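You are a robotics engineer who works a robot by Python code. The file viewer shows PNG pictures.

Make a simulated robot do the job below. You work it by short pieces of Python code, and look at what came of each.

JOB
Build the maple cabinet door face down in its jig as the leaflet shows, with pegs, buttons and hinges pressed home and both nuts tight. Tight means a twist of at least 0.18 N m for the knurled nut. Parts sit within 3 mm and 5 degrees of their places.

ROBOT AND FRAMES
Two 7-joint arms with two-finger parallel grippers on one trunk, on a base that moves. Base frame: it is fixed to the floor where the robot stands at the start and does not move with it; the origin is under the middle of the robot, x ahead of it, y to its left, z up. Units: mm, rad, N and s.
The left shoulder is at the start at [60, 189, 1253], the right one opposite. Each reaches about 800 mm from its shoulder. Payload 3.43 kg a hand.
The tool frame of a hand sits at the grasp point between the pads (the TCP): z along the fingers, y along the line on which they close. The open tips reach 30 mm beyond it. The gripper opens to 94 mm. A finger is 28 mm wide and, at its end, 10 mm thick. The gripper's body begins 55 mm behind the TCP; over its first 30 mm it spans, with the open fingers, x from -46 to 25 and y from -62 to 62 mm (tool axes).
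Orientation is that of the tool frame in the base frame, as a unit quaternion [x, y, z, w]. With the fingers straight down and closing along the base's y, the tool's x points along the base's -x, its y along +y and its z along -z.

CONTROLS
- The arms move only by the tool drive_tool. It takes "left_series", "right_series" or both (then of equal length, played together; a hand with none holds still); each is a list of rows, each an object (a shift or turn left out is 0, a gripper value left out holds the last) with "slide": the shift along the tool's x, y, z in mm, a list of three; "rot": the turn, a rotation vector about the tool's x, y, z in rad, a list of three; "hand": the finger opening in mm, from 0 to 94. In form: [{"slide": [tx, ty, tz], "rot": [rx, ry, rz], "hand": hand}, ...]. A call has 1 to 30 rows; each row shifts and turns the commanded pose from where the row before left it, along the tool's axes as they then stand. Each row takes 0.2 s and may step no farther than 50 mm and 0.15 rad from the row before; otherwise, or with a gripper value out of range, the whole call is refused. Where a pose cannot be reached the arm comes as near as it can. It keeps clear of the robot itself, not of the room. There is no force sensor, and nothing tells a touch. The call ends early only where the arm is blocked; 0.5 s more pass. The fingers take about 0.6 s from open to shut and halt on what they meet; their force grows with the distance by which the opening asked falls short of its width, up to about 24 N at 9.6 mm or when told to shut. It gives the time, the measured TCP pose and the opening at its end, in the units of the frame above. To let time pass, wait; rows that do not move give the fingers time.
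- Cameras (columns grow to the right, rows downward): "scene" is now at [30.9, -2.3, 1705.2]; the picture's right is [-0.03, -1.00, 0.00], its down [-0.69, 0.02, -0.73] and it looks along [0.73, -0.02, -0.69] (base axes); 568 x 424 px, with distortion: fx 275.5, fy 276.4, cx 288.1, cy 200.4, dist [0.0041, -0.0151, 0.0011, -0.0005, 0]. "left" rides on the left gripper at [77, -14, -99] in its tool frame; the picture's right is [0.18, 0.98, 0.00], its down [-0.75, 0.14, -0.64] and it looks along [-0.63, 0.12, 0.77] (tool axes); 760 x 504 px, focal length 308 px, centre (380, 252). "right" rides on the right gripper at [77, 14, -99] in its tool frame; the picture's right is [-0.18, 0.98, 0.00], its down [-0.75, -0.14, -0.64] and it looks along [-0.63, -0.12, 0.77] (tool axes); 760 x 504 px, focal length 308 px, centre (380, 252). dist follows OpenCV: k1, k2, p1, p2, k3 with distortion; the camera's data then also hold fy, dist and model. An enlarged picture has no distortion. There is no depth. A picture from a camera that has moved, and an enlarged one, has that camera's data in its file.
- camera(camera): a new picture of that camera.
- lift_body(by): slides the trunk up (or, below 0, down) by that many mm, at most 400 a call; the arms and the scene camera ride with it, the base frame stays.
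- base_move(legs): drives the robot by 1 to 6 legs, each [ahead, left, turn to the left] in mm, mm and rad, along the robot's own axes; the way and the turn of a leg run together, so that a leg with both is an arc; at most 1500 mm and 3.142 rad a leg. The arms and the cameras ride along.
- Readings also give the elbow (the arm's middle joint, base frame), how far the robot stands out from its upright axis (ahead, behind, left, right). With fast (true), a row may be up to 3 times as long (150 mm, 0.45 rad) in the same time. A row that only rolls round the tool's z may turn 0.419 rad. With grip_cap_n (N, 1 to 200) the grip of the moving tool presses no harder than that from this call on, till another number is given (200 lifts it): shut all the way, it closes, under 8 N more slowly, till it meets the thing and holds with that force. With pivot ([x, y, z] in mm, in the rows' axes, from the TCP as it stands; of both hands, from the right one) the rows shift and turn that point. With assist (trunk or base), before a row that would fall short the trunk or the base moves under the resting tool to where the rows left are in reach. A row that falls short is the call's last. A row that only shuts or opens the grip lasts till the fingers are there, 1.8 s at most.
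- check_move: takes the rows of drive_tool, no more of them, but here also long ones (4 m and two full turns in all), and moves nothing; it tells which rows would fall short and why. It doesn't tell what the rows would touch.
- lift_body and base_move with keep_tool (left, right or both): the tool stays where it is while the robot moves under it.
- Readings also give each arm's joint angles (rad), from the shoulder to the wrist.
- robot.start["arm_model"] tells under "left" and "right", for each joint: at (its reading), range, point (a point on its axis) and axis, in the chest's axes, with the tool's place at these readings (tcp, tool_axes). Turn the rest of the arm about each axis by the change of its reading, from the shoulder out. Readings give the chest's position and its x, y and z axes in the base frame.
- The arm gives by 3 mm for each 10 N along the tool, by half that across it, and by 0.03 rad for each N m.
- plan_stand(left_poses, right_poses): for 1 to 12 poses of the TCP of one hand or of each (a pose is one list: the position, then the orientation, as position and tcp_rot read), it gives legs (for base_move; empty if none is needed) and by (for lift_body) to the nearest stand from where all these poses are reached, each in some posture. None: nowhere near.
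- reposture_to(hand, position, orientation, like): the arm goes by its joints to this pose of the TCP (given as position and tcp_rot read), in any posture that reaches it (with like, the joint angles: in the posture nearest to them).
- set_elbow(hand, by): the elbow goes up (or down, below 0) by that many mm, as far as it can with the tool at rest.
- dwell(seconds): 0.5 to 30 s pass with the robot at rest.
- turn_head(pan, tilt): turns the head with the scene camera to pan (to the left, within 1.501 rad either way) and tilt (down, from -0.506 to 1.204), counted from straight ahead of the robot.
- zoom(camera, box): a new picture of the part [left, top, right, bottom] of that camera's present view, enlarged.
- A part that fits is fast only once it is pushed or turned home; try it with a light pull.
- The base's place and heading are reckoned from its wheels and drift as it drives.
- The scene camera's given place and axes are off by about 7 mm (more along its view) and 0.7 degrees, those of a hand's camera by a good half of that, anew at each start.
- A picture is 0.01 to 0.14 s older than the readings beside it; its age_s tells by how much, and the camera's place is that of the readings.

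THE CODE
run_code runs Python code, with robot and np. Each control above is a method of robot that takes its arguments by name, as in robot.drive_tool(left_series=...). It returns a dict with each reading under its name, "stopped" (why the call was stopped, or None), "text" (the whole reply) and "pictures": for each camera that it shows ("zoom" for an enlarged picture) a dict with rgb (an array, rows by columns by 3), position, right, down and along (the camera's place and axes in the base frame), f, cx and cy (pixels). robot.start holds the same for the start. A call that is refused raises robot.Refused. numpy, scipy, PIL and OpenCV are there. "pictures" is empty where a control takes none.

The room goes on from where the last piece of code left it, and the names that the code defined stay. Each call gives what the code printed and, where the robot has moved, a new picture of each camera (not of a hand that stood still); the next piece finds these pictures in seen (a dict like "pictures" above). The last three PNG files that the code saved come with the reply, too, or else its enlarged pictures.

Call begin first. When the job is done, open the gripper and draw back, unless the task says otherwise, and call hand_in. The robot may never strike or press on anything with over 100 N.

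Request:
begin()

```text
The code runs in /workdir/runs/start0.
time_s: 0.0
left_position: [457.2, 157.4, 1073.5]
left_tcp_rot: [0.0, 1.0, -0.001, -0.001]
left_finger_gap: 94.2
left_joint angles: [-0.08, 0.466, 0.347, 1.705, 0.0, 0.623, 0.08]
left_elbow: [269.6, 173.0, 1479.6]
right_position: [315.3, -150.4, 1065.8]
right_tcp_rot: [0.001, 1.0, 0.0, 0.0]
right_finger_gap: 94.0
right_joint angles: [-0.15, -0.003, 0.702, 2.077, 0.0, 0.367, 0.15]
right_elbow: [189.7, -169.5, 1508.8]
trunk travel left (down, up): [-825.0, 165.0]
robot x, y, heading: [-0.9, 1.2, -0.007]
stands out: [503.0, 230.0, 259.0, 263.0]
chest position: [2.6, -0.2, 1252.4]
chest axes: [[1.0, 0.0, -0.0014], [0.0, 1.0, 0.0], [0.0014, 0.0, 1.0]]
head pan, tilt: [-0.026, 0.757]
at 0 s; pictures: scene, right, left
```

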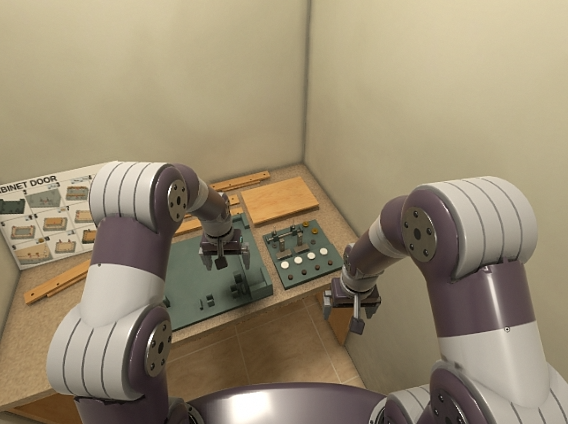

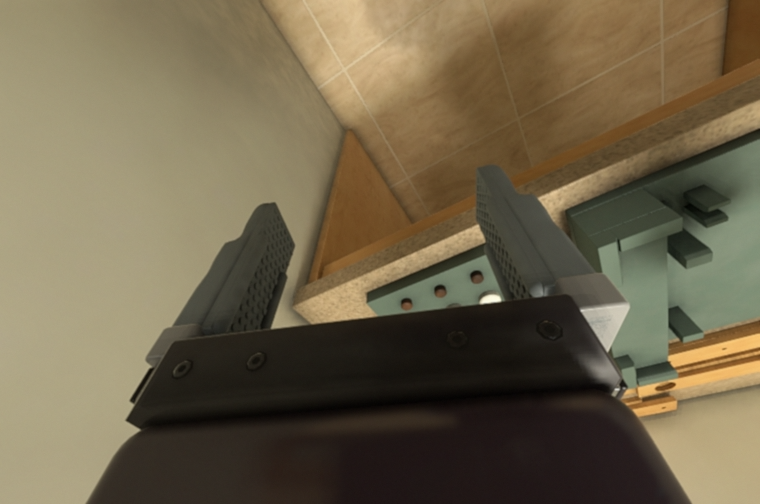

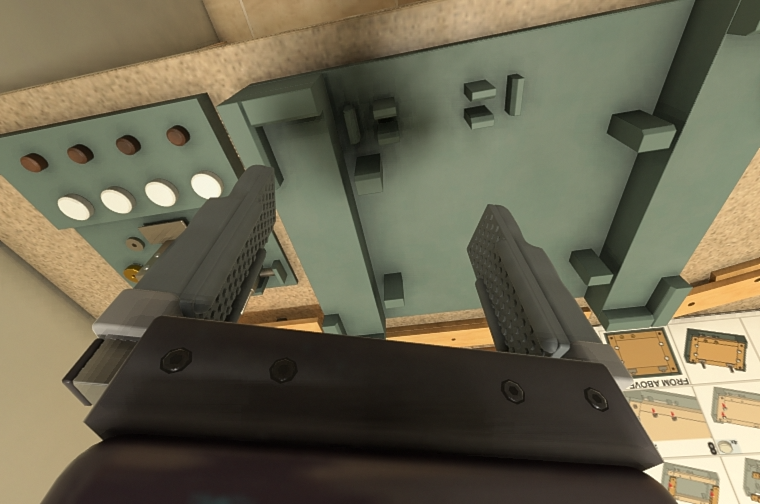

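```python
import json, time
print(robot.start.keys())
print(robot.start['text'])
print(json.dumps(robot.start['arm_model'],indent=0,default=str)[:5000])
for k,v in robot.start['pictures'].items():
    print(k,{a:(b if a!='rgb' else b.shape) for a,b in v.items()})
r=robot.zoom(camera='scene',box=[0,150,140,280])
print(r['text'])
```

```text
dict_keys(['stopped', 'text', 'time_s', 'left_position', 'left_tcp_rot', 'left_finger_gap', 'left_joint angles', 'left_elbow', 'right_position', 'right_tcp_rot', 'right_finger_gap', 'right_joint angles', 'right_elbow', 'trunk travel left (down, up)', 'robot x, y, heading', 'stands out', 'chest position', 'chest axes', 'head pan, tilt', 'pictures', 'arm_model'])
time_s: 0.0
left_position: [457.2, 157.4, 1073.5]
left_tcp_rot: [0.0, 1.0, -0.001, -0.001]
left_finger_gap: 94.2
left_joint angles: [-0.08, 0.466, 0.347, 1.705, 0.0, 0.623, 0.08]
left_elbow: [269.6, 173.0, 1479.6]
right_position: [315.3, -150.4, 1065.8]
right_tcp_rot: [0.001, 1.0, 0.0, 0.0]
right_finger_gap: 94.0
right_joint angles: [-0.15, -0.003, 0.702, 2.077, 0.0, 0.367, 0.15]
right_elbow: [189.7, -169.5, 1508.8]
trunk travel left (down, up): [-825.0, 165.0]
robot x, y, heading: [-0.9, 1.2, -0.007]
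stands out: [503.0, 230.0, 259.0, 263.0]
chest position: [2.6, -0.2, 1252.4]
chest axes: [[1.0, 0.0, -0.0014], [0.0, 1.0, 0.0], [0.0014, 0.0, 1.0]]
head pan, tilt: [-0.026, 0.757]
{
"left": {
"at": [
-0.08081,
0.466,
0.34732,
1.70519,
-0.00017,
0.62273,
0.08081
],
"range": [
[
-2.25147,
2.25147
],
[
-0.31416,
2.70526
],
[
-0.45379,
1.65806
],
[
0.03491,
2.56563
],
[
-2.86234,
2.86234
],
[
-2.00713,
0.95993
],
[
-3.00197,
3.00197
]
],
"point": [
[
58.4,
188.8,
-99.5
],
[
58.2,
188.8,
0.5
],
[
129.1,
183.1,
142.4
],
[
267.8,
171.8,
226.5
],
[
346.2,
165.5,
176.6
],
[
453.4,
156.8,
27.3
],
[
453.6,
156.8,
-42.7
]
],
"axis": [
[
-0.0014,
0.0,
1.0
],
[
0.0807,
0.9967,
0.0001
],
[
0.0807,
0.9967,
0.0001
],
[
0.0807,
0.9967,
0.0001
],
[
-0.5828,
0.0471,
0.8113
],
[
0.0807,
0.9967,
0.0002
],
[
-0.0018,
0.0,
1.0
]
],
"slides": [
false,
false,
false,
false,
false,
false,
false
],
"tcp": [
453.8,
156.8,
-177.7
],
"tool_axes": [
[
-1.0,
0.0,
-0.0018
],
[
0.0,
1.0,
0.0
],
[
0.0018,
0.0,
-1.0
]
]
},
"right": {
"at": [
-0.14975,
-0.00332,
0.70092,
2.07677,
-0.00035,
0.36687,
0.14992
],
"range": [
[
-2.25147,
2.25147
],
[
-0.31416,
2.70526
],
[
-0.45379,
1.65806
],
[
0.03491,
2.56563
],
[
-2.86234,
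2.86234
],
[
-2.00713,
0.95993
],
[
-3.00197,
3.00197
]
],
"point": [
[
58.4,
-188.8,
-99.5
],
[
58.2,
-188.8,
0.5
],
[
57.5,
-188.9,
159.2
],
[
184.5,
-169.7,
258.8
],
[
247.3,
-160.3,
190.6
],
[
312.9,
-150.4,
19.0
],
[
313.0,
-150.4,
-51.0
]
],
"axis": [
[
0.0014,
0.0,
-1.0
],
[
-0.1492,
0.9888,
-0.0002
],
[
-0.1492,
0.9888,
-0.0002
],
[
-0.1492,
0.9888,
-0.0002
],
[
0.3564,
0.0536,
-0.9328
],
[
-0.1495,
0.9888,
-0.0003
],
[
0.0019,
0.0,
-1.0
]
],
"slides": [
false,
false,
false,
false,
false,
false,
false
],
"tcp": [
313.3,
-150.4,
-186.0
],
"tool_axes": [
[
-1.0,
-0.0001,
-0.0019
],
[
-0.0001,
1.0,
0.0
],
[
0.0019,
0.0,
-1.0
]
]
}
}
scene {'position': array([  30.9,   -2.3, 1705.2]), 'right': array([-0.0263, -0.9997,  0.    ]), 'down': array([-0.6873,  0.0181, -0.7262]), 'along': array([ 0.7259, -0.0191, -0.6875]), 'f': 275.5, 'cx': 288.1, 'cy': 200.4, 'fy': 276.4, 'dist': array([ 0.0041, -0.0151,  0.0011, -0.0005,  0.    ]), 'model': 'radial', 'age_s': 0.034, 'rgb': (424, 568, 3)}
right {'position': array([ 239.1, -136.3, 1165.1]), 'right': array([1.843e-01, 9.828e-01, 8.000e-04]), 'down': array([ 0.7541, -0.142 ,  0.6413]), 'along': array([ 0.6304, -0.1177, -0.7673]), 'f': 308.1, 'cx': 380.0, 'cy': 252.0, 'age_s': 0.052, 'rgb': (504, 760, 3)}
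left {'position': array([ 379.2,  143.6, 1171.7]), 'right': array([-0.1843,  0.9829,  0.    ]), 'down': array([0.7535, 0.1412, 0.6421]), 'along': array([ 0.6311,  0.1183, -0.7667]), 'f': 308.1, 'cx': 380.0, 'cy': 252.0, 'age_s': 0.029, 'rgb': (504, 760, 3)}
3.20 times; it has an f, cx and cy of its own
at 0 s; pictures: 002_zoom.png
```

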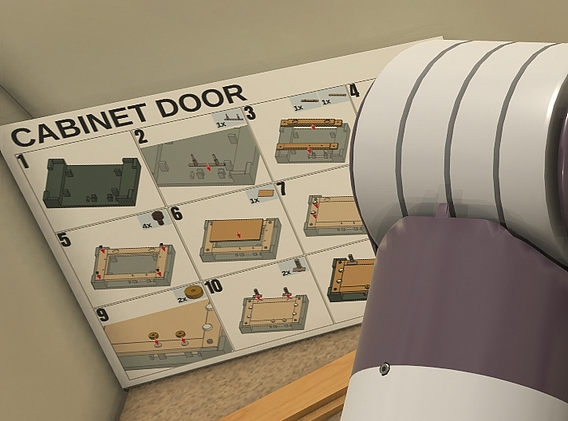

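```python
r=robot.zoom(camera='scene',box=[150,160,360,330])
r=robot.zoom(camera='scene',box=[255,210,350,295])
r=robot.zoom(camera='left',box=[570,310,760,504])
```

```text
at 0 s; pictures: 003_zoom.png, 004_zoom.png, 005_zoom.png
```

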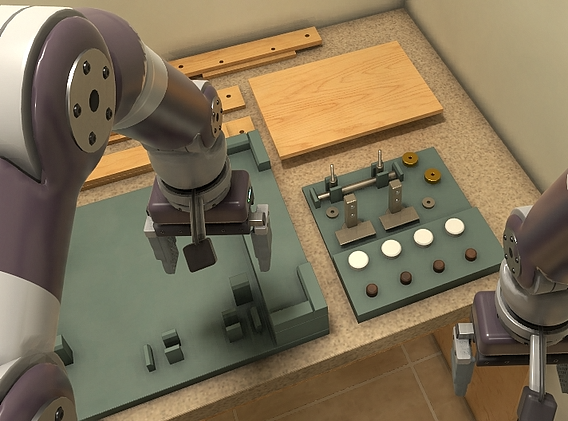

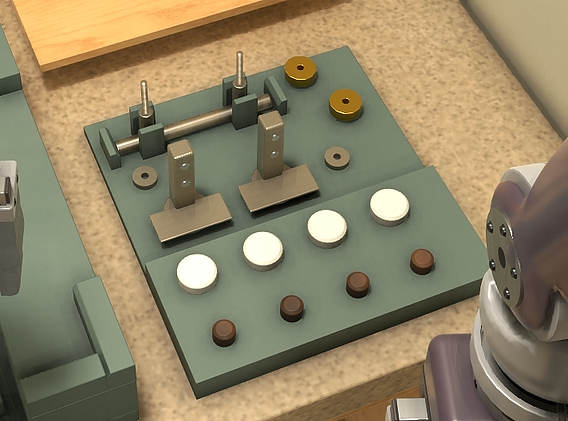

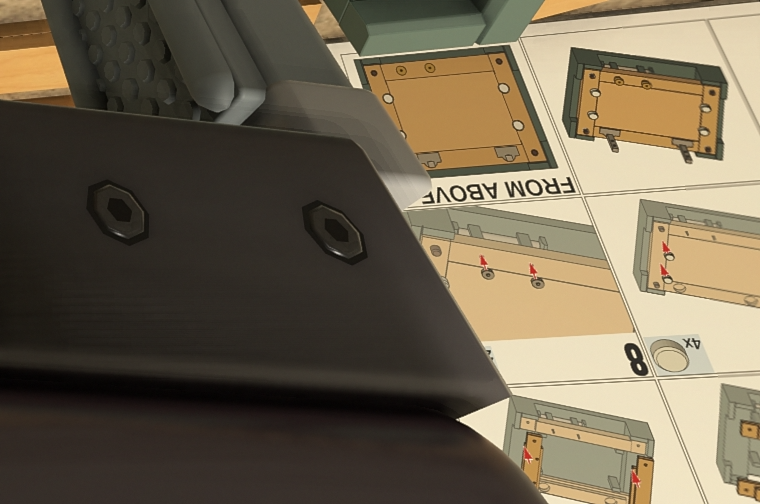

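```python
lib = r'''
import numpy as np, cv2, time
from scipy.spatial.transform import Rotation as Rot
from PIL import Image, ImageDraw
np.set_printoptions(precision=2,suppress=True,linewidth=160)
def ray(p,u,v):
    fy=p.get('fy',p['f'])
    if 'dist' in p and p['dist'] is not None and np.any(p['dist']):
        K=np.array([[p['f'],0,p['cx']],[0,fy,p['cy']],[0,0,1]])
        x,y=cv2.undistortPoints(np.array([[[u,v]]],float),K,np.array(p['dist'],float))[0,0]
    else:
        x=(u-p['cx'])/p['f']; y=(v-p['cy'])/fy
    d=np.array(p['along'])+x*np.array(p['right'])+y*np.array(p['down'])
    return np.array(p['position'],float), d/np.linalg.norm(d)
def onz(p,u,v,z):
    o,d=ray(p,u,v); return o+d*(z-o[2])/d[2]
def tri(obs):
    A=np.zeros((3,3));b=np.zeros(3);rs=[]
    for p,u,v in obs:
        o,d=ray(p,u,v);M=np.eye(3)-np.outer(d,d);A+=M;b+=M@o;rs.append((o,M))
    X=np.linalg.solve(A,b)
    return X,[round(float(np.linalg.norm(M@(X-o))),2) for o,M in rs]
def proj(p,X):
    X=np.atleast_2d(np.array(X,float))-np.array(p['position'])
    z=X@np.array(p['along']);x=X@np.array(p['right'])/z;y=X@np.array(p['down'])/z
    if 'dist' in p and p['dist'] is not None and np.any(p['dist']):
        k1,k2,p1,p2,k3=p['dist'];r2=x*x+y*y;s=1+k1*r2+k2*r2*r2+k3*r2**3
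        x,y=x*s+2*p1*x*y+p2*(r2+2*x*x),y*s+p1*(r2+2*y*y)+2*p2*x*y
    return np.stack([p['cx']+p['f']*x,p['cy']+p.get('fy',p['f'])*y],-1)
def save(a,name):
    Image.fromarray(np.ascontiguousarray(a)).save(name)
'''
open('lib.py','w').write(lib); exec(lib)
z4=robot.zoom(camera='scene',box=[255,210,350,295])['pictures']['zoom']
L=robot.start['pictures']['left']; S=robot.start['pictures']['scene']; Rr=robot.start['pictures']['right']
for a,b in zip([(197,272),(262,249),(327,227),(389,205)],[(206,185),(161,194),(117,200),(75,207)]):
    print(tri([(z4,*a),(L,*b)]))
for a,b in zip([(224,330),(292,305),(358,282),(422,258)],[(177,134),(127,144),(79,153),(32,161)]):
    print(tri([(z4,*a),(L,*b)]))
```

```text
(array([565.64,  -5.58, 885.93]), [5.34, 5.34])
(array([582.92, -52.  , 888.04]), [4.51, 4.51])
(array([599.37, -99.44, 888.54]), [4.96, 4.96])
(array([ 616.33, -145.86,  889.62]), [5.08, 5.08])
(array([514.96, -21.47, 891.27]), [6.83, 6.83])
(array([533.11, -68.73, 891.11]), [6.53, 6.53])
(array([ 550.31, -115.67,  891.2 ]), [6.13, 6.13])
(array([ 566.98, -162.14,  892.62]), [6.57, 6.57])
at 0 s; pictures: 006_zoom.png
```

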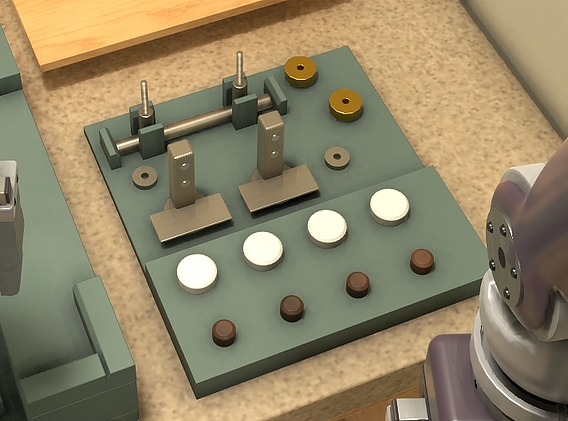

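```python
ims=[]
for pan,tilt in [(0.9,0.6),(-0.9,0.6),(0.3,1.1)]:
    r=robot.turn_head(pan=pan,tilt=tilt)
    p=robot.camera(camera='scene')['pictures']['scene']
    ims.append(p['rgb'])
print(r['text'])
save(np.hstack(ims),'look.png')
r=robot.turn_head(pan=0.35,tilt=0.75)
```

```text
time_s: 5.6
left_position: [457.3, 157.4, 1073.6]
left_tcp_rot: [0.0, 1.0, -0.001, -0.001]
left_finger_gap: 94.2
left_joint angles: [-0.08, 0.466, 0.347, 1.703, 0.0, 0.625, 0.08]
left_elbow: [269.6, 173.0, 1479.6]
right_position: [315.4, -150.4, 1066.1]
right_tcp_rot: [0.001, 1.0, 0.0, 0.0]
right_finger_gap: 94.0
right_joint angles: [-0.15, -0.003, 0.7, 2.075, 0.0, 0.37, 0.15]
right_elbow: [189.7, -169.5, 1508.8]
trunk travel left (down, up): [-825.0, 165.0]
robot x, y, heading: [-0.9, 1.2, -0.007]
stands out: [503.0, 230.0, 259.0, 263.0]
chest position: [2.7, -0.2, 1252.4]
chest axes: [[1.0, 0.0, -0.0014], [0.0, 1.0, 0.0], [0.0014, 0.0, 1.0]]
head pan, tilt: [0.3, 1.101]
at 7 s; pictures: scene, look.png
```

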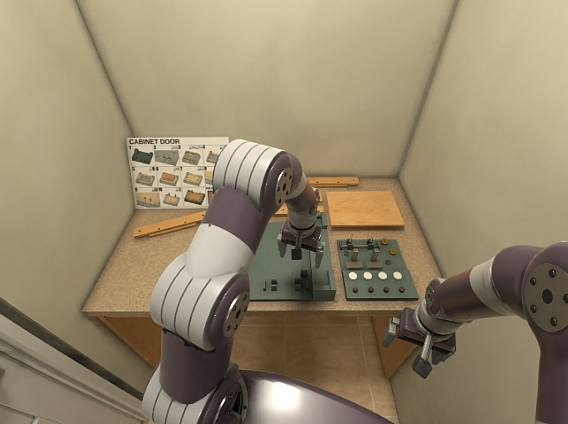

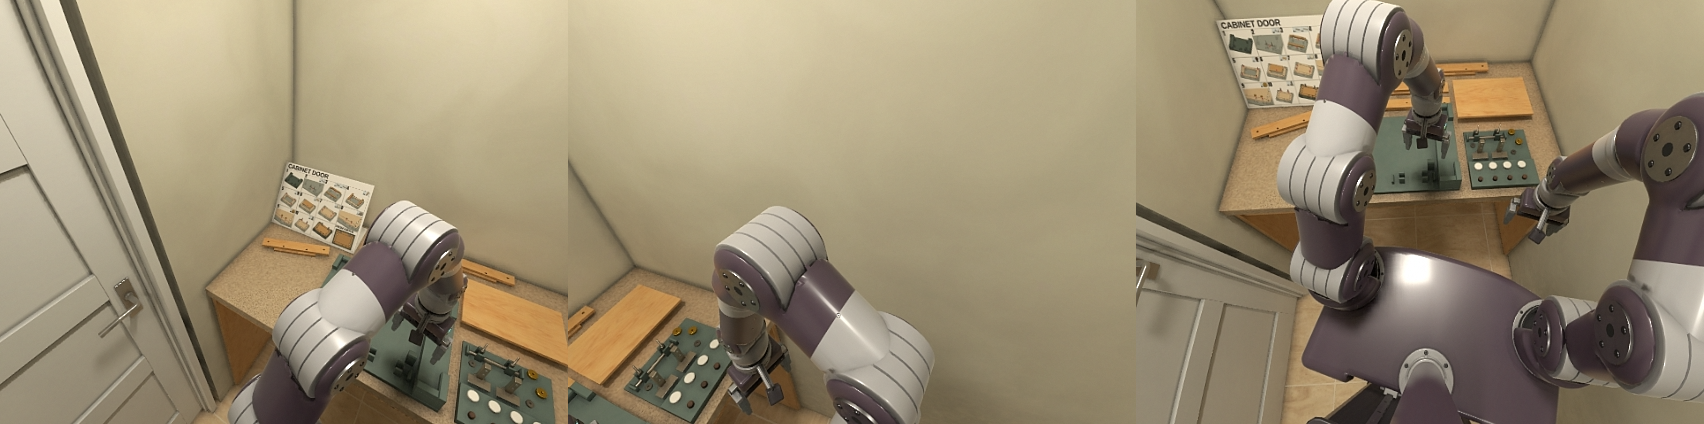

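```python
p=seen['scene']
for n,uv in dict(fl=(82,311),bl=(134,210),br=(398,177),fm=(250,311),fr=(400,311),r=(440,277),jigfr=(335,300),trayfr=(418,298),trayfl=(347,300)).items():
    print(n,onz(p,*uv,855))
r=robot.turn_head(pan=0.75,tilt=0.6)
p=robot.camera(camera='scene')['pictures']['scene']
save(p['rgb'],'a.png')
```

```text
fl [172.83 781.64 855.  ]
bl [589.76 952.73 855.  ]
br [1224.36 -110.18  855.  ]
fm [357.66 281.13 855.  ]
fr [ 520.92 -164.45  855.  ]
r [ 694.85 -287.61  855.  ]
jigfr [486.06  37.12 855.  ]
trayfr [ 586.54 -217.08  855.  ]
trayfl [499.53   0.39 855.  ]
at 8 s; pictures: scene, a.png
```

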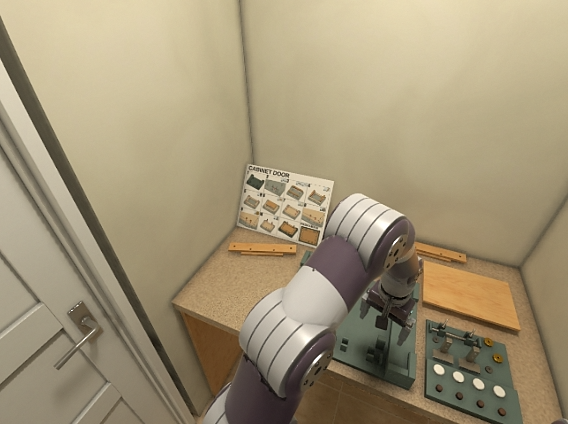

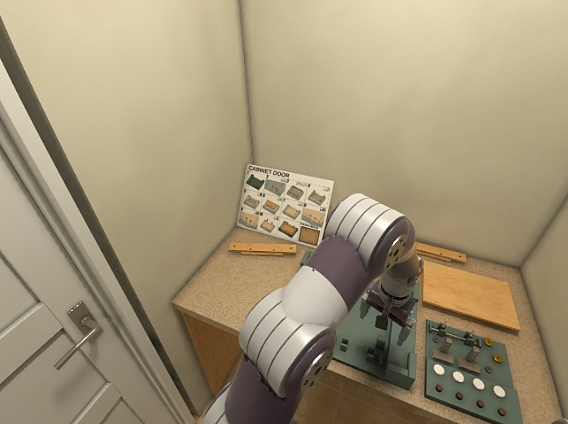

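```python
r=robot.zoom(camera='scene',box=[230,160,340,250])
```

```text
at 8 s; pictures: 018_zoom.png
```

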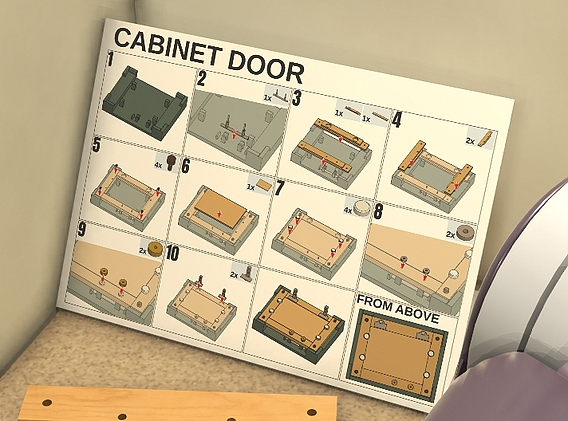

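```python
lib2 = r'''
TH=np.radians(20.2)
RW=Rot.from_euler('z',TH).as_matrix()   # bench axes in base frame
def W(p): return RW.T@np.array(p,float)       # base -> bench
def B(p): return RW@np.array(p,float)         # bench -> base
DOWN=np.array([[-1,0,0],[0,1,0],[0,0,-1.]])
def Rz(a): return Rot.from_euler('z',a,degrees=True).as_matrix()
def Ry(a): return Rot.from_euler('y',a,degrees=True).as_matrix()
def Rx(a): return Rot.from_euler('x',a,degrees=True).as_matrix()
def ori(yaw=0,lean=0,roll=0):
    # yaw about z; lean>0 points the fingers ahead (away from the camera side is behind)
    return Rz(yaw)@Ry(-lean)@Rx(roll)@DOWN
class St: pass
if 'st' not in globals():
    st=St(); st.last=None
def upd(r):
    if 'left_position' in r: st.last=r
    return r
def pose(h,r=None):
    r=r or st.last
    return W(r[h+'_position']), RW.T@Rot.from_quat(r[h+'_tcp_rot']).as_matrix()
def wpic(p):
    q=dict(p)
    for k in ('position','right','down','along'): q[k]=W(p[k])
    return q
def rows_between(p0,R0,p1,R1,step=40,rstep=0.12,hand=None,n=None):
    rv=Rot.from_matrix(R0.T@R1).as_rotvec()
    if n is None: n=max(1,int(np.ceil(np.linalg.norm(p1-p0)/step)),int(np.ceil(np.linalg.norm(rv)/rstep)))
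    rows=[];R=R0
    for i in range(n):
        row={'slide':[float(x) for x in R.T@(p1-p0)/n],'rot':[float(x) for x in rv/n]}
        if hand is not None: row['hand']=float(hand)
        rows.append(row);R=R@Rot.from_rotvec(rv/n).as_matrix()
    return rows
def show(h):
    p,R=pose(h); e=Rot.from_matrix(R@DOWN.T).as_euler('ZYX',degrees=True)
    print(h,'p',p,'yaw/lean/roll',np.array([e[0],-e[1],e[2]]),'gap',st.last[h+'_finger_gap'],'q',st.last[h+'_joint angles'],'elb',W(st.last[h+'_elbow']).round(),'t',st.last['time_s'])
'''
open('lib2.py','w').write(lib2); exec(lib2)
r=upd(robot.base_move(legs=[[0,0,float(TH+0.007)]]))
print(r['text'])
r=upd(robot.turn_head(pan=0.0,tilt=0.85))
show('left');show('right')
```

```text
time_s: 9.8
left_position: [373.9, 305.9, 1073.3]
left_tcp_rot: [-0.178, 0.984, 0.0, -0.001]
left_finger_gap: 94.2
left_joint angles: [-0.08, 0.466, 0.347, 1.703, 0.0, 0.625, 0.08]
left_elbow: [193.8, 258.9, 1477.8]
right_position: [349.1, -30.8, 1065.9]
right_tcp_rot: [-0.176, 0.984, 0.001, 0.0]
right_finger_gap: 94.0
right_joint angles: [-0.15, -0.003, 0.7, 2.075, 0.0, 0.37, 0.15]
right_elbow: [234.6, -91.7, 1512.0]
trunk travel left (down, up): [-825.0, 165.0]
robot x, y, heading: [1.9, -1.3, 0.359]
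stands out: [503.0, 265.0, 267.0, 267.0]
chest position: [2.7, 0.0, 1252.4]
chest axes: [[0.9372, 0.3487, -0.0014], [-0.3487, 0.9372, 0.0003], [0.0014, 0.0002, 1.0]]
head pan, tilt: [0.752, 0.6]
left p [ 456.66  158.04 1073.3 ] yaw/lean/roll [ 0.31 -0.11  0.02] gap 94.2 q [-0.08, 0.466, 0.347, 1.703, 0.0, 0.625, 0.08] elb [ 271.  176. 1478.] t 11.3
right p [ 316.87 -149.19 1066.  ] yaw/lean/roll [0.08 0.02 0.11] gap 94.0 q [-0.15, -0.003, 0.7, 2.075, 0.0, 0.37, 0.15] elb [ 189. -167. 1512.] t 11.3
at 11 s; pictures: scene, right, left
```

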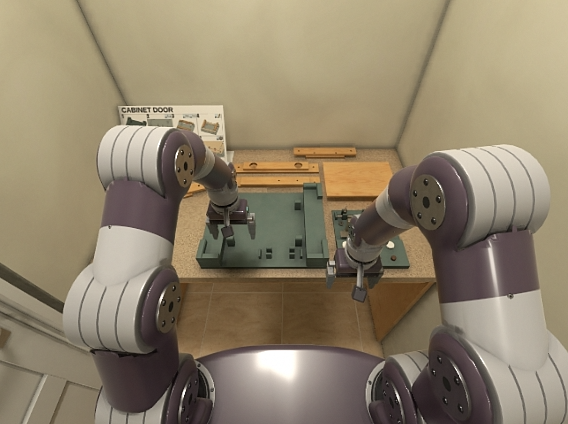

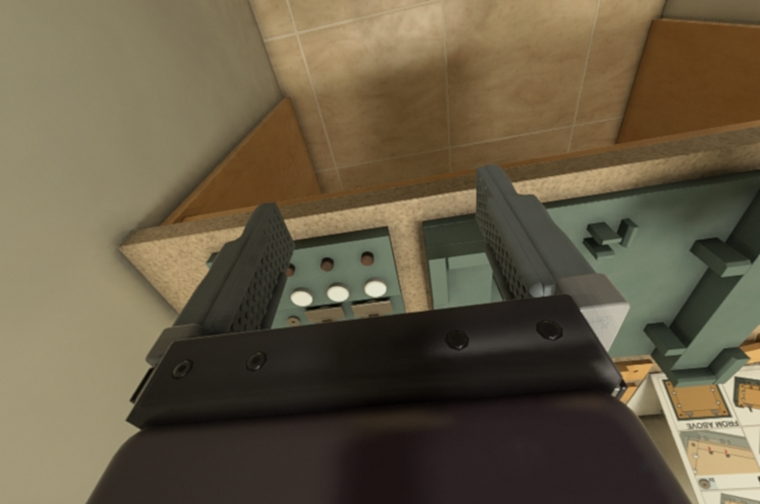

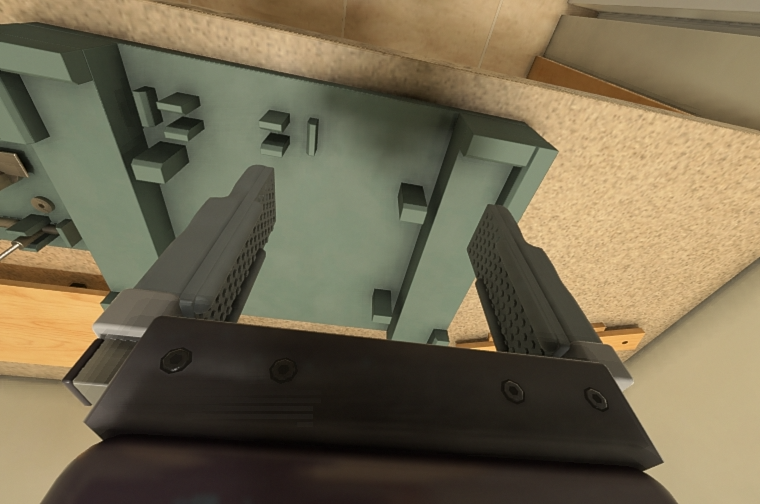

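```python
lib3 = r'''
def drive(h,rows,**kw):
    r=None
    for i in range(0,len(rows),30):
        r=upd(robot.drive_tool(**{h+'_series':rows[i:i+30]},**kw))
        if r['stopped']:
            print('STOPPED',r['stopped']); break
    return r
def check(h,p,R):
    p0,R0=pose(h)
    rows=rows_between(p0,R0,np.array(p,float),R,step=150,rstep=0.4)
    r=robot.check_move(**{h+'_series':rows}); return r['text']
def go(h,p=None,R=None,hand=None,step=40,rstep=0.12,**kw):
    p0,R0=pose(h)
    p=p0 if p is None else np.array(p,float); R=R0 if R is None else R
    return drive(h,rows_between(p0,R0,p,R,step,rstep,hand),**kw)
def cam(c):
    return wpic(robot.camera(camera=c)['pictures'][c])
def zoom(c,box):
    return wpic(robot.zoom(camera=c,box=[float(x) for x in box])['pictures']['zoom'])
'''
open('lib3.py','w').write(lib3); exec(lib3)
print(check('left',[600,430,1130],ori(0,50)))
```

```text
every row is in reach
at 11 s; pictures: scene
```

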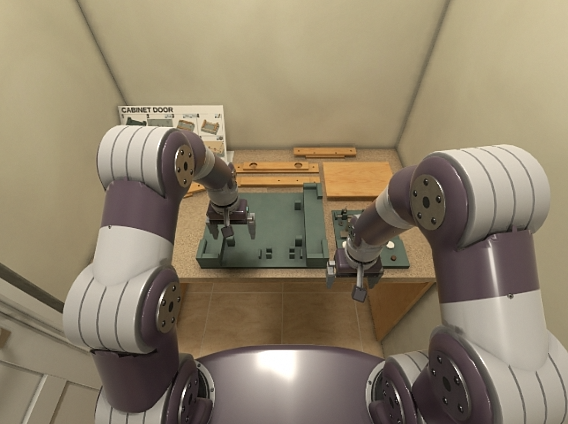

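```python
go('left',[640,440,1130],ori(0,45)); show('left')
```

```text
left p [ 643.12  442.13 1129.3 ] yaw/lean/roll [ 0.08 45.03 -0.18] gap 94.2 q [0.524, 0.703, 0.485, 0.99, 0.997, 0.44, -1.339] elb [ 288.  319. 1402.] t 13.7
at 14 s; pictures: scene, left
```

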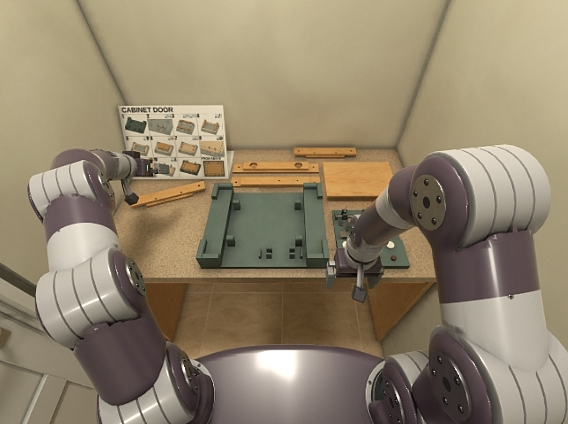

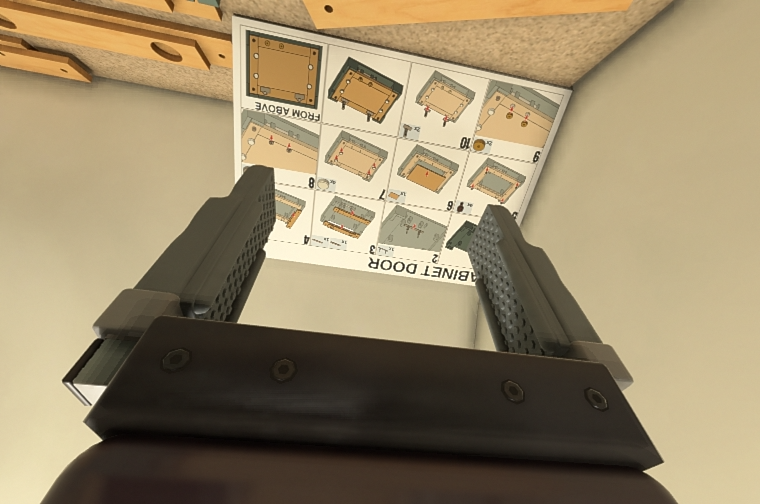

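```python
def zs(c,box,name,flip=True):
    p=zoom(c,box); a=p['rgb']
    save(a[::-1,::-1] if flip else a,name); return p
zs('left',[225,10,410,133],'a.png')
zs('left',[390,50,575,173],'b.png')
zs('left',[300,170,470,283],'c.png');
```

```text
at 14 s; pictures: a.png, b.png, c.png
```

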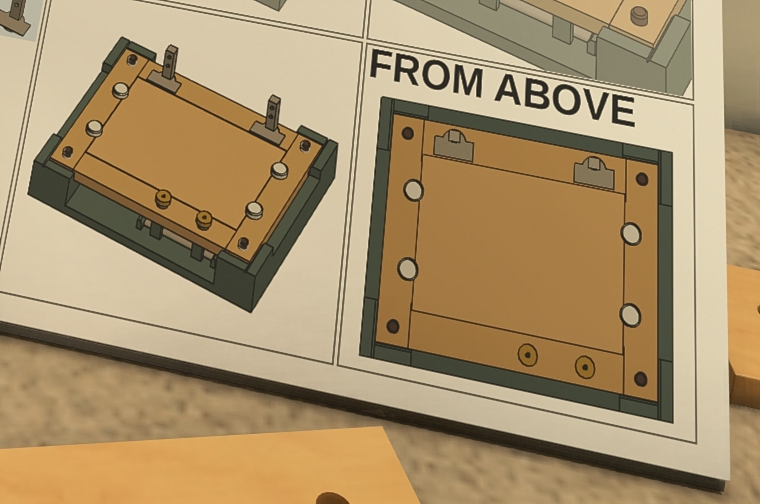

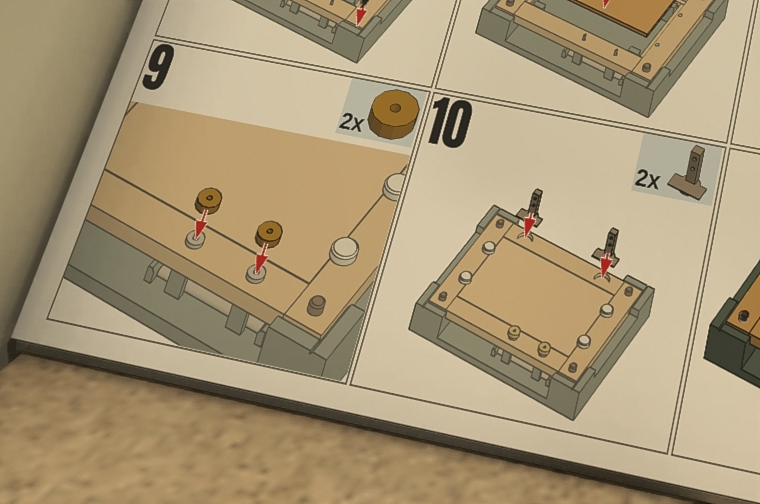

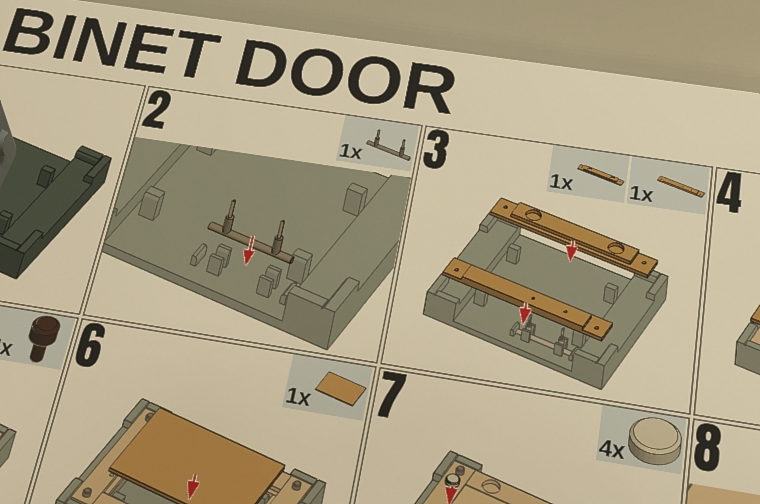

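```python
go('left',[660,440,1140],ori(0,60)); show('left')
p=cam('left'); save(p['rgb'][::-1,::-1],'a.png')
```

```text
left p [ 657.41  437.51 1141.  ] yaw/lean/roll [-0.22 59.97  0.18] gap 94.2 q [0.531, 0.553, 0.913, 0.71, 1.599, 0.456, -1.89] elb [ 271.  313. 1368.] t 15.4
at 15 s; pictures: scene, left, a.png
```

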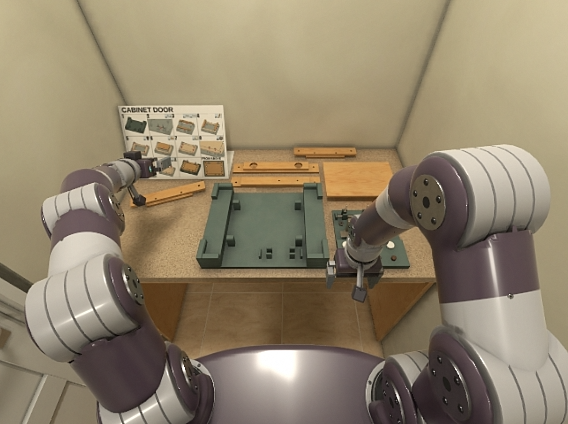

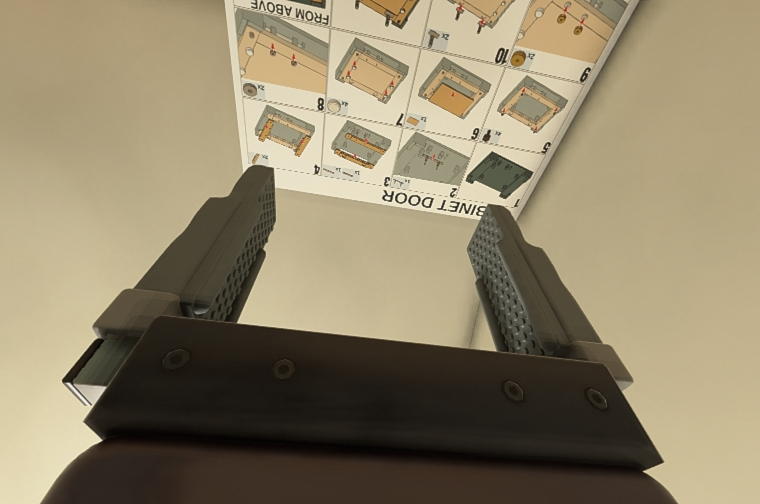

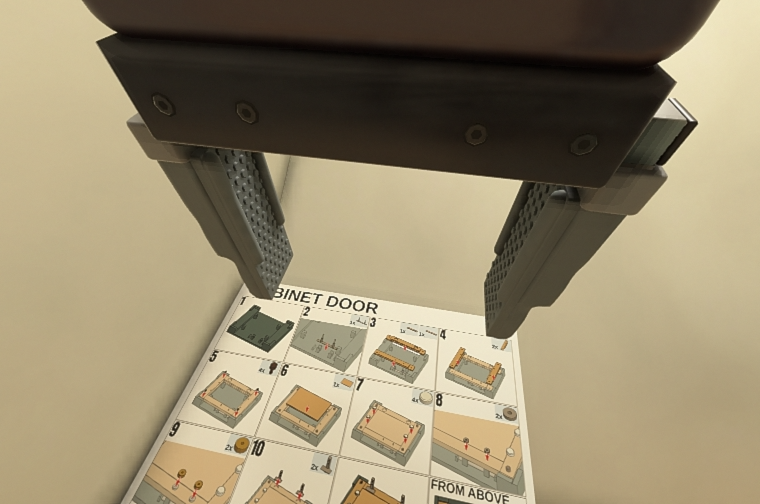

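```python
zs('left',[235,90,400,195],'a.png')
zs('left',[230,15,410,134],'b.png')
zs('left',[400,50,570,163],'c.png');
```

```text
at 15 s; pictures: a.png, b.png, c.png
```

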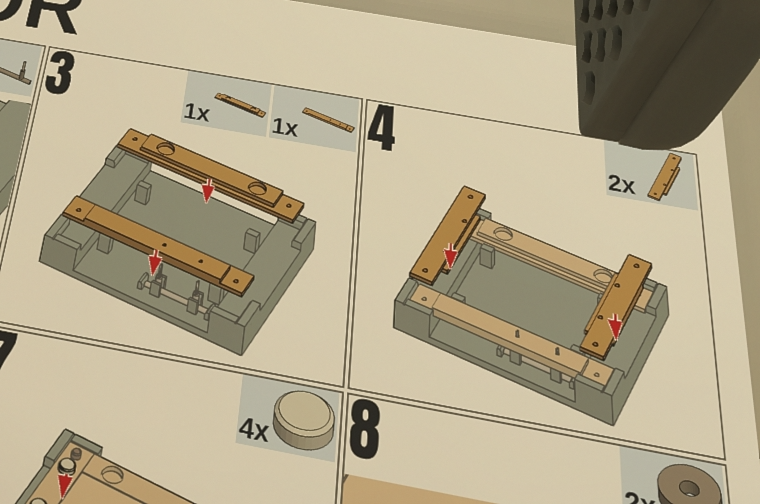

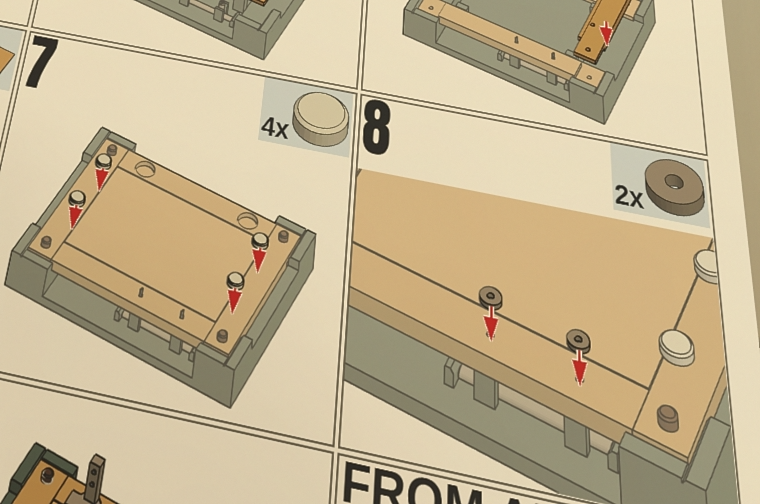

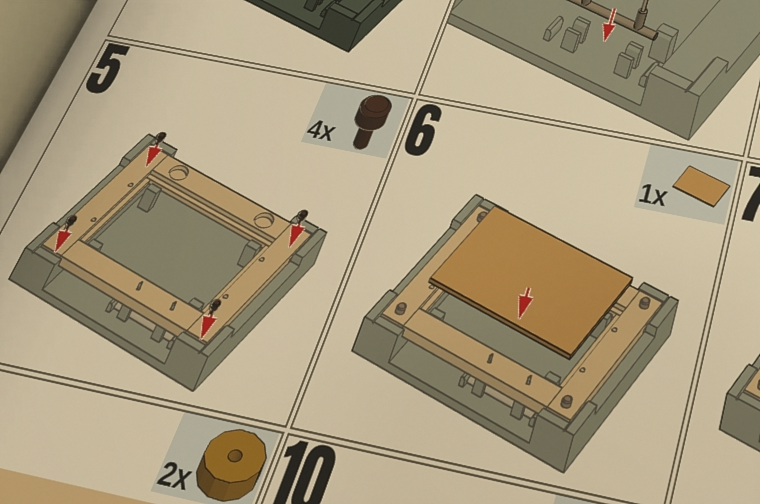

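```python
s1=zs('scene',[190,170,340,282],'a.png',False)
s2=zs('scene',[225,130,365,205],'b.png',False)
s3=zs('scene',[120,150,240,230],'c.png',False)
```

```text
at 15 s; pictures: a.png, b.png, c.png
```

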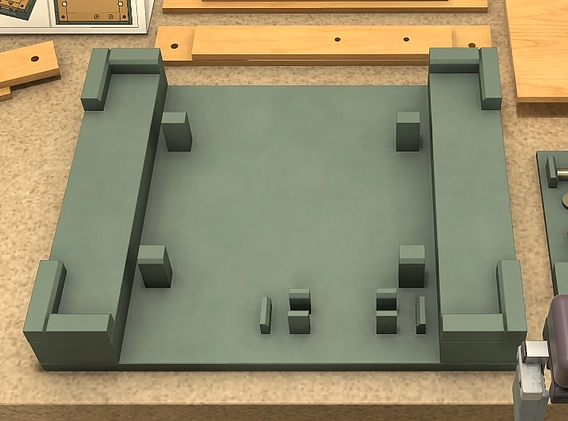

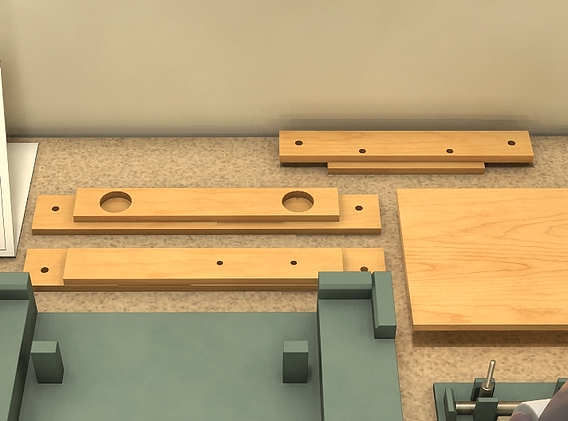

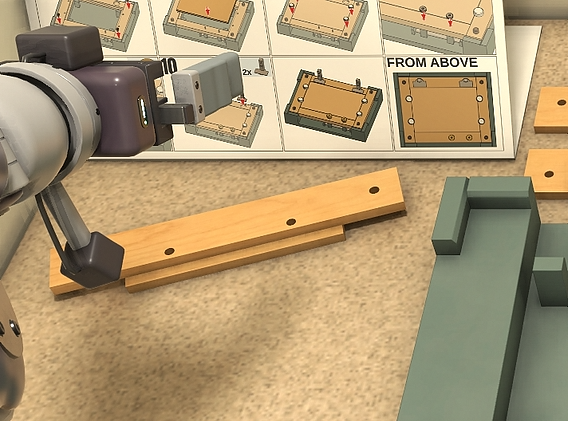

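```python
go('left',[480,250,1130],ori(0,0)); show('left')
drive('left',[{}]*3); show('left')
print(check('left',[420,200,1130],ori(150,0)))
print(check('left',[420,200,1130],ori(-150,0)))
```

```text
left p [ 477.76  251.6  1130.4 ] yaw/lean/roll [-0.05  0.02  0.11] gap 94.2 q [0.143, 0.475, 0.213, 1.627, 0.0, 0.826, -0.147] elb [ 257.  218. 1493.] t 17.9
left p [ 478.95  249.89 1131.4 ] yaw/lean/roll [-0.05 -0.09  0.13] gap 94.2 q [0.141, 0.475, 0.213, 1.625, 0.0, 0.827, -0.145] elb [ 256.  218. 1493.] t 18.6
every row is in reach
every row is in reach
at 19 s; pictures: scene, left
```

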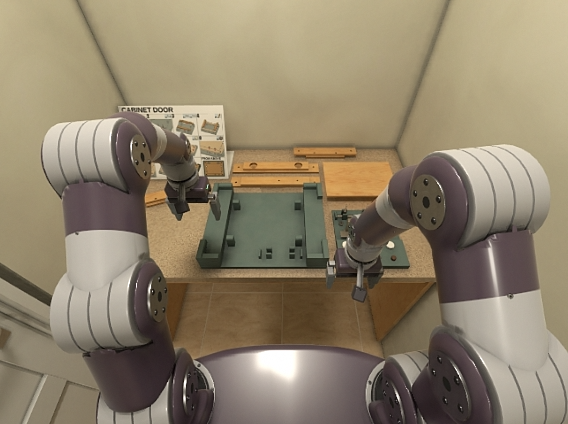

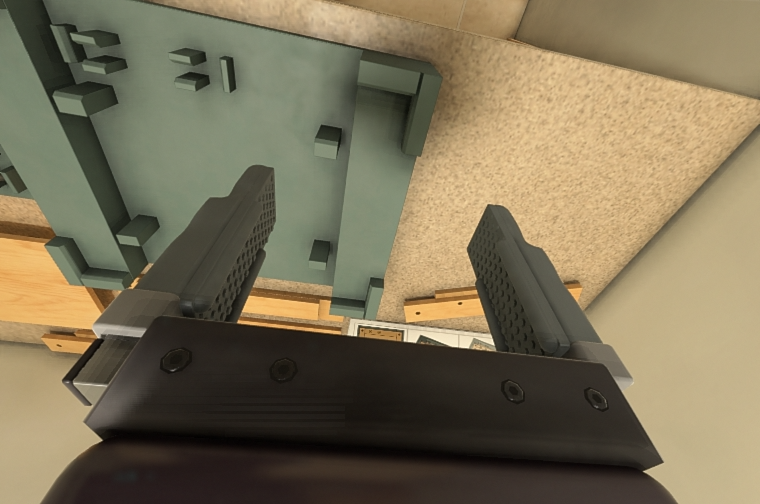

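```python
lib3 = r'''
if not hasattr(st,'cmd'): st.cmd={}
def sync(h=None):
    for k in ([h] if h else ['left','right']): st.cmd[k]=pose(k)
def apply_rows(h,rows):
    p,R=st.cmd[h]
    for row in rows:
        p=p+R@np.array(row.get('slide',[0,0,0]),float); R=R@Rot.from_rotvec(row.get('rot',[0,0,0])).as_matrix()
    st.cmd[h]=(p,R)
class Stop(Exception): pass
def drive(h,rows,ok=False,**kw):
    r=None
    for i in range(0,len(rows),30):
        r=upd(robot.drive_tool(**{h+'_series':rows[i:i+30]},**kw))
        if r['stopped']:
            print('STOPPED',r['stopped']); sync(h); show(h)
            if not ok: raise Stop(r['stopped'])
            break
        apply_rows(h,rows[i:i+30])
    return r
def check(h,*poses):
    p0,R0=st.cmd[h]; rows=[]
    for p,R in poses:
        p=np.array(p,float); rows+=rows_between(p0,R0,p,R,step=150,rstep=0.4); p0,R0=p,R
    r=robot.check_move(**{h+'_series':rows}); return r['text']
def go(h,p=None,R=None,hand=None,step=40,rstep=0.12,rest=2,**kw):
    p0,R0=st.cmd[h]
    p=p0 if p is None else np.array(p,float); R=R0 if R is None else R
    return drive(h,rows_between(p0,R0,p,R,step,rstep,hand)+[{}]*rest,**kw)
def rel(h,d,**kw):
    return go(h,st.cmd[h][0]+np.array(d,float),None,**kw)
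def err(h):
    p,R=pose(h);pc,Rc=st.cmd[h]
    return p-pc, np.degrees(Rot.from_matrix(R@Rc.T).as_rotvec())
def grip(h,w,n=3,**kw):
    return drive(h,[{'hand':float(w)}]+[{}]*n,**kw)
def cam(c):
    r=robot.camera(camera=c); p=wpic(r['pictures'][c]); p['cam']=c
    if c!='scene': p['tcp']=pose(c)
    return p
def zoom(c,box):
    p=wpic(robot.zoom(camera=c,box=[float(x) for x in box])['pictures']['zoom']); p['cam']=c
    if c!='scene': p['tcp']=pose(c)
    return p
'''
open('lib3.py','w').write(lib3); exec(lib3)
sync()
go('left',[400,200,1130],ori(80,0),rest=0); go('left',[400,200,1130],ori(160,0)); show('left'); print(err('left'))
r=robot.camera(camera='left'); print(r.keys(), r['text'])
```

```text
left p [ 400.18  202.05 1127.9 ] yaw/lean/roll [160.26  -0.23   0.23] gap 94.2 q [0.035, 0.213, 0.33, 1.932, 0.005, 0.663, 2.754] elb [ 206.  193. 1527.] t 25.2
(array([ 0.18,  2.05, -2.1 ]), array([-0.29, -0.14,  0.26]))
dict_keys(['stopped', 'text', 'taken', 'pictures']) taken
at 25 s; pictures: scene, left
```

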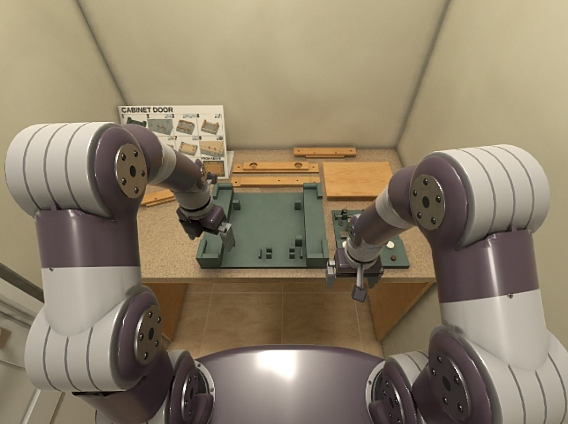

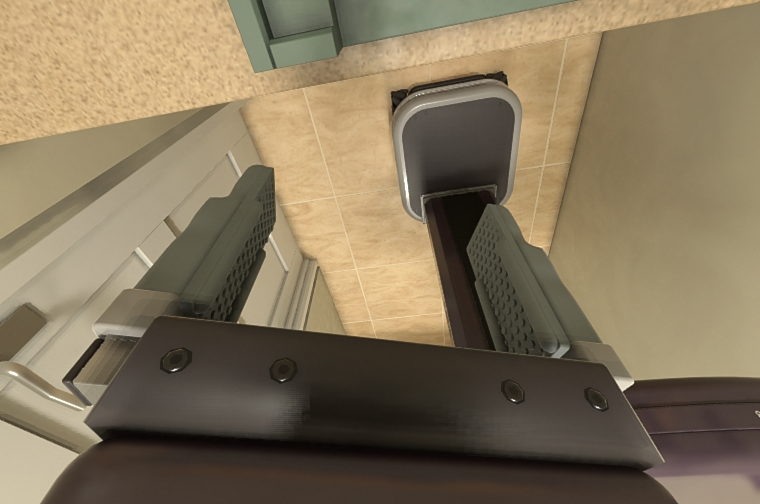

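```python
p=cam('left')
print(onz(p,460,197,300), onz(p,455,78,100))
go('left',[400,200,1130],ori(80,0),rest=0); go('left',[400,200,1130],ori(0,0))
go('right',[330,-250,1130],ori(0,0))
r=upd(robot.base_move(legs=[[170,0,0]])); print(r['text'])
r=upd(robot.turn_head(pan=0.0,tilt=1.0)); sync(); show('left');show('right')
```

```text
[-88.49   0.18 300.  ] [234.97 -22.84 100.  ]
time_s: 34.7
left_position: [466.1, 384.8, 1130.5]
left_tcp_rot: [-0.173, 0.985, 0.001, 0.001]
left_finger_gap: 94.2
left_joint angles: [0.031, 0.195, 0.353, 1.923, 0.0, 0.667, -0.035]
left_elbow: [283.4, 313.3, 1525.8]
right_position: [552.3, -65.3, 1130.2]
right_tcp_rot: [-0.175, 0.985, -0.001, -0.001]
right_finger_gap: 94.0
right_joint angles: [0.236, -0.087, 0.555, 2.058, 0.0, 0.614, -0.236]
right_elbow: [365.2, -88.3, 1539.5]
trunk travel left (down, up): [-825.0, 165.0]
robot x, y, heading: [158.6, 56.1, 0.349]
stands out: [446.0, 256.0, 267.0, 315.0]
chest position: [159.7, 60.7, 1252.8]
chest axes: [[0.939, 0.344, -0.0013], [-0.344, 0.939, 0.0002], [0.0013, 0.0003, 1.0]]
head pan, tilt: [0.0, 0.848]
left p [ 570.24  200.32 1130.4 ] yaw/lean/roll [-0.28  0.13  0.09] gap 94.2 q [0.031, 0.197, 0.353, 1.922, 0.0, 0.667, -0.035] elb [ 374.  196. 1526.] t 35.8
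right p [ 495.78 -251.99 1130.2 ] yaw/lean/roll [-0.05 -0.13 -0.09] gap 94.0 q [0.236, -0.086, 0.555, 2.056, 0.0, 0.616, -0.236] elb [ 312. -209. 1539.] t 35.8
at 36 s; pictures: scene, right, left
```

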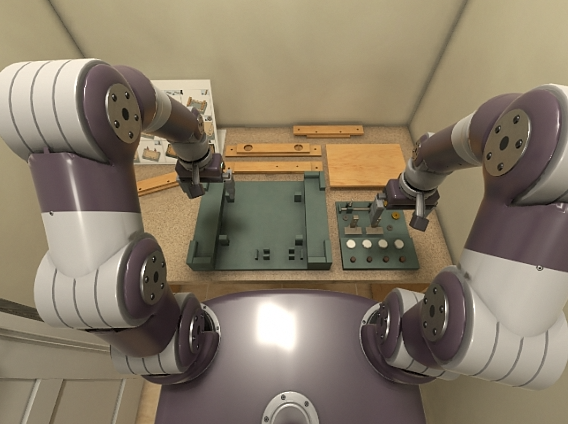

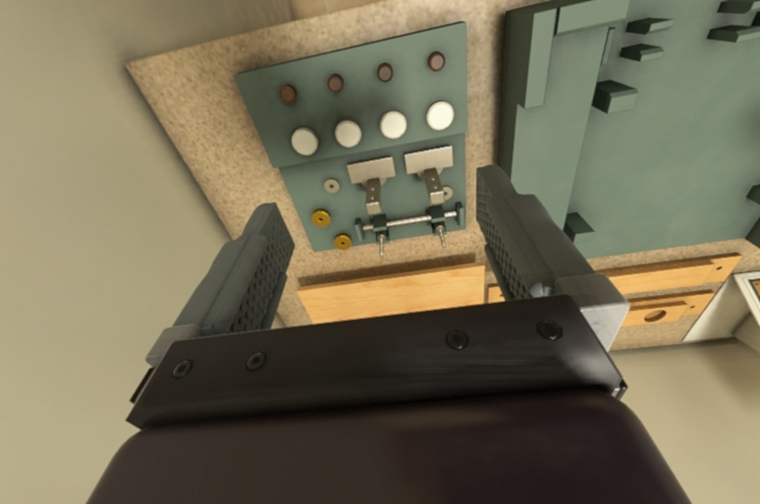

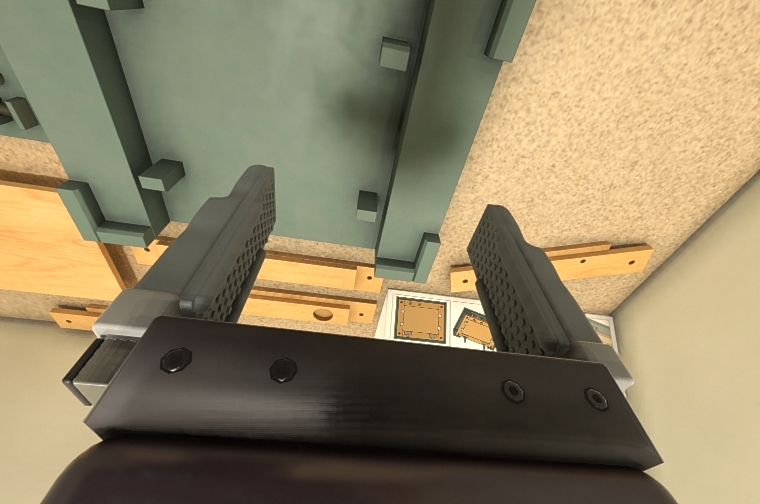

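```python
CAM={'left':np.array([77,-14,-99.]),'right':np.array([77,14,-99.])}
def viewpose(h,T,dist,yaw=0,lean=0,roll=0,ang=24):
    R=ori(yaw,lean,roll)
    d=np.array([-np.sin(np.radians(ang)),(0.08 if h=='left' else -0.08),np.cos(np.radians(ang))]); d/=np.linalg.norm(d)
    c=np.array(T,float)-R@d*dist
    return c-R@CAM[h],R
T=[620,380,855]
specs=[(0,0,0,330),(0,-20,0,300),(0,15,0,380),(40,0,0,330),(75,-10,0,320),(75,-10,15,320),(20,-10,20,330),(-30,-10,0,300),(-70,-15,0,330),(-40,-10,-20,330),(0,-10,-20,330),(0,-10,0,420)]
poses=[viewpose('left',T,d,y,l,r) for y,l,r,d in specs]
for p,R in poses: print(p, 'wrist',(p-R[:,2]*205))
print(check('left',*poses[:6])); 
```

```text
[ 563.2   367.68 1056.51] wrist [ 563.2   367.68 1261.51]
[ 637.64  370.08 1033.95] wrist [ 707.75  370.08 1226.59]
[ 481.62  363.7  1073.68] wrist [ 428.56  363.7  1271.69]
[ 584.41  334.06 1056.51] wrist [ 584.41  334.06 1261.51]
[ 626.33  359.12 1053.64] wrist [ 635.54  393.51 1255.52]
[ 673.62  344.73 1044.25] wrist [ 733.77  364.21 1239.25]
[ 625.18  296.23 1047.19] wrist [ 680.6   241.78 1236.91]
[ 603.17  378.26 1034.29] wrist [ 634.    360.46 1236.18]
[ 607.5   378.33 1064.34] wrist [ 625.65  328.47 1262.36]
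[ 639.76  438.28 1055.49] wrist [ 710.46  470.49 1245.2 ]
[ 597.68  437.35 1055.49] wrist [ 631.13  507.46 1245.2 ]
[ 577.36  360.51 1150.36] wrist [ 612.95  360.51 1352.25]
left hand would fall short: row 3, 10 (row 3: joint 6 at its end (1 is at the shoulder); short by 19.0 mm and 0.087 rad; no clear posture reaches the last pose from here; it does with the base 100.0 mm ahead and 0.0 to the left; it does with the tool turned by [0.017, -0.262, 0.052] rad about the base axes; with assist the robot looks for a place from which the rows are in reach)
at 36 s; pictures: scene
```

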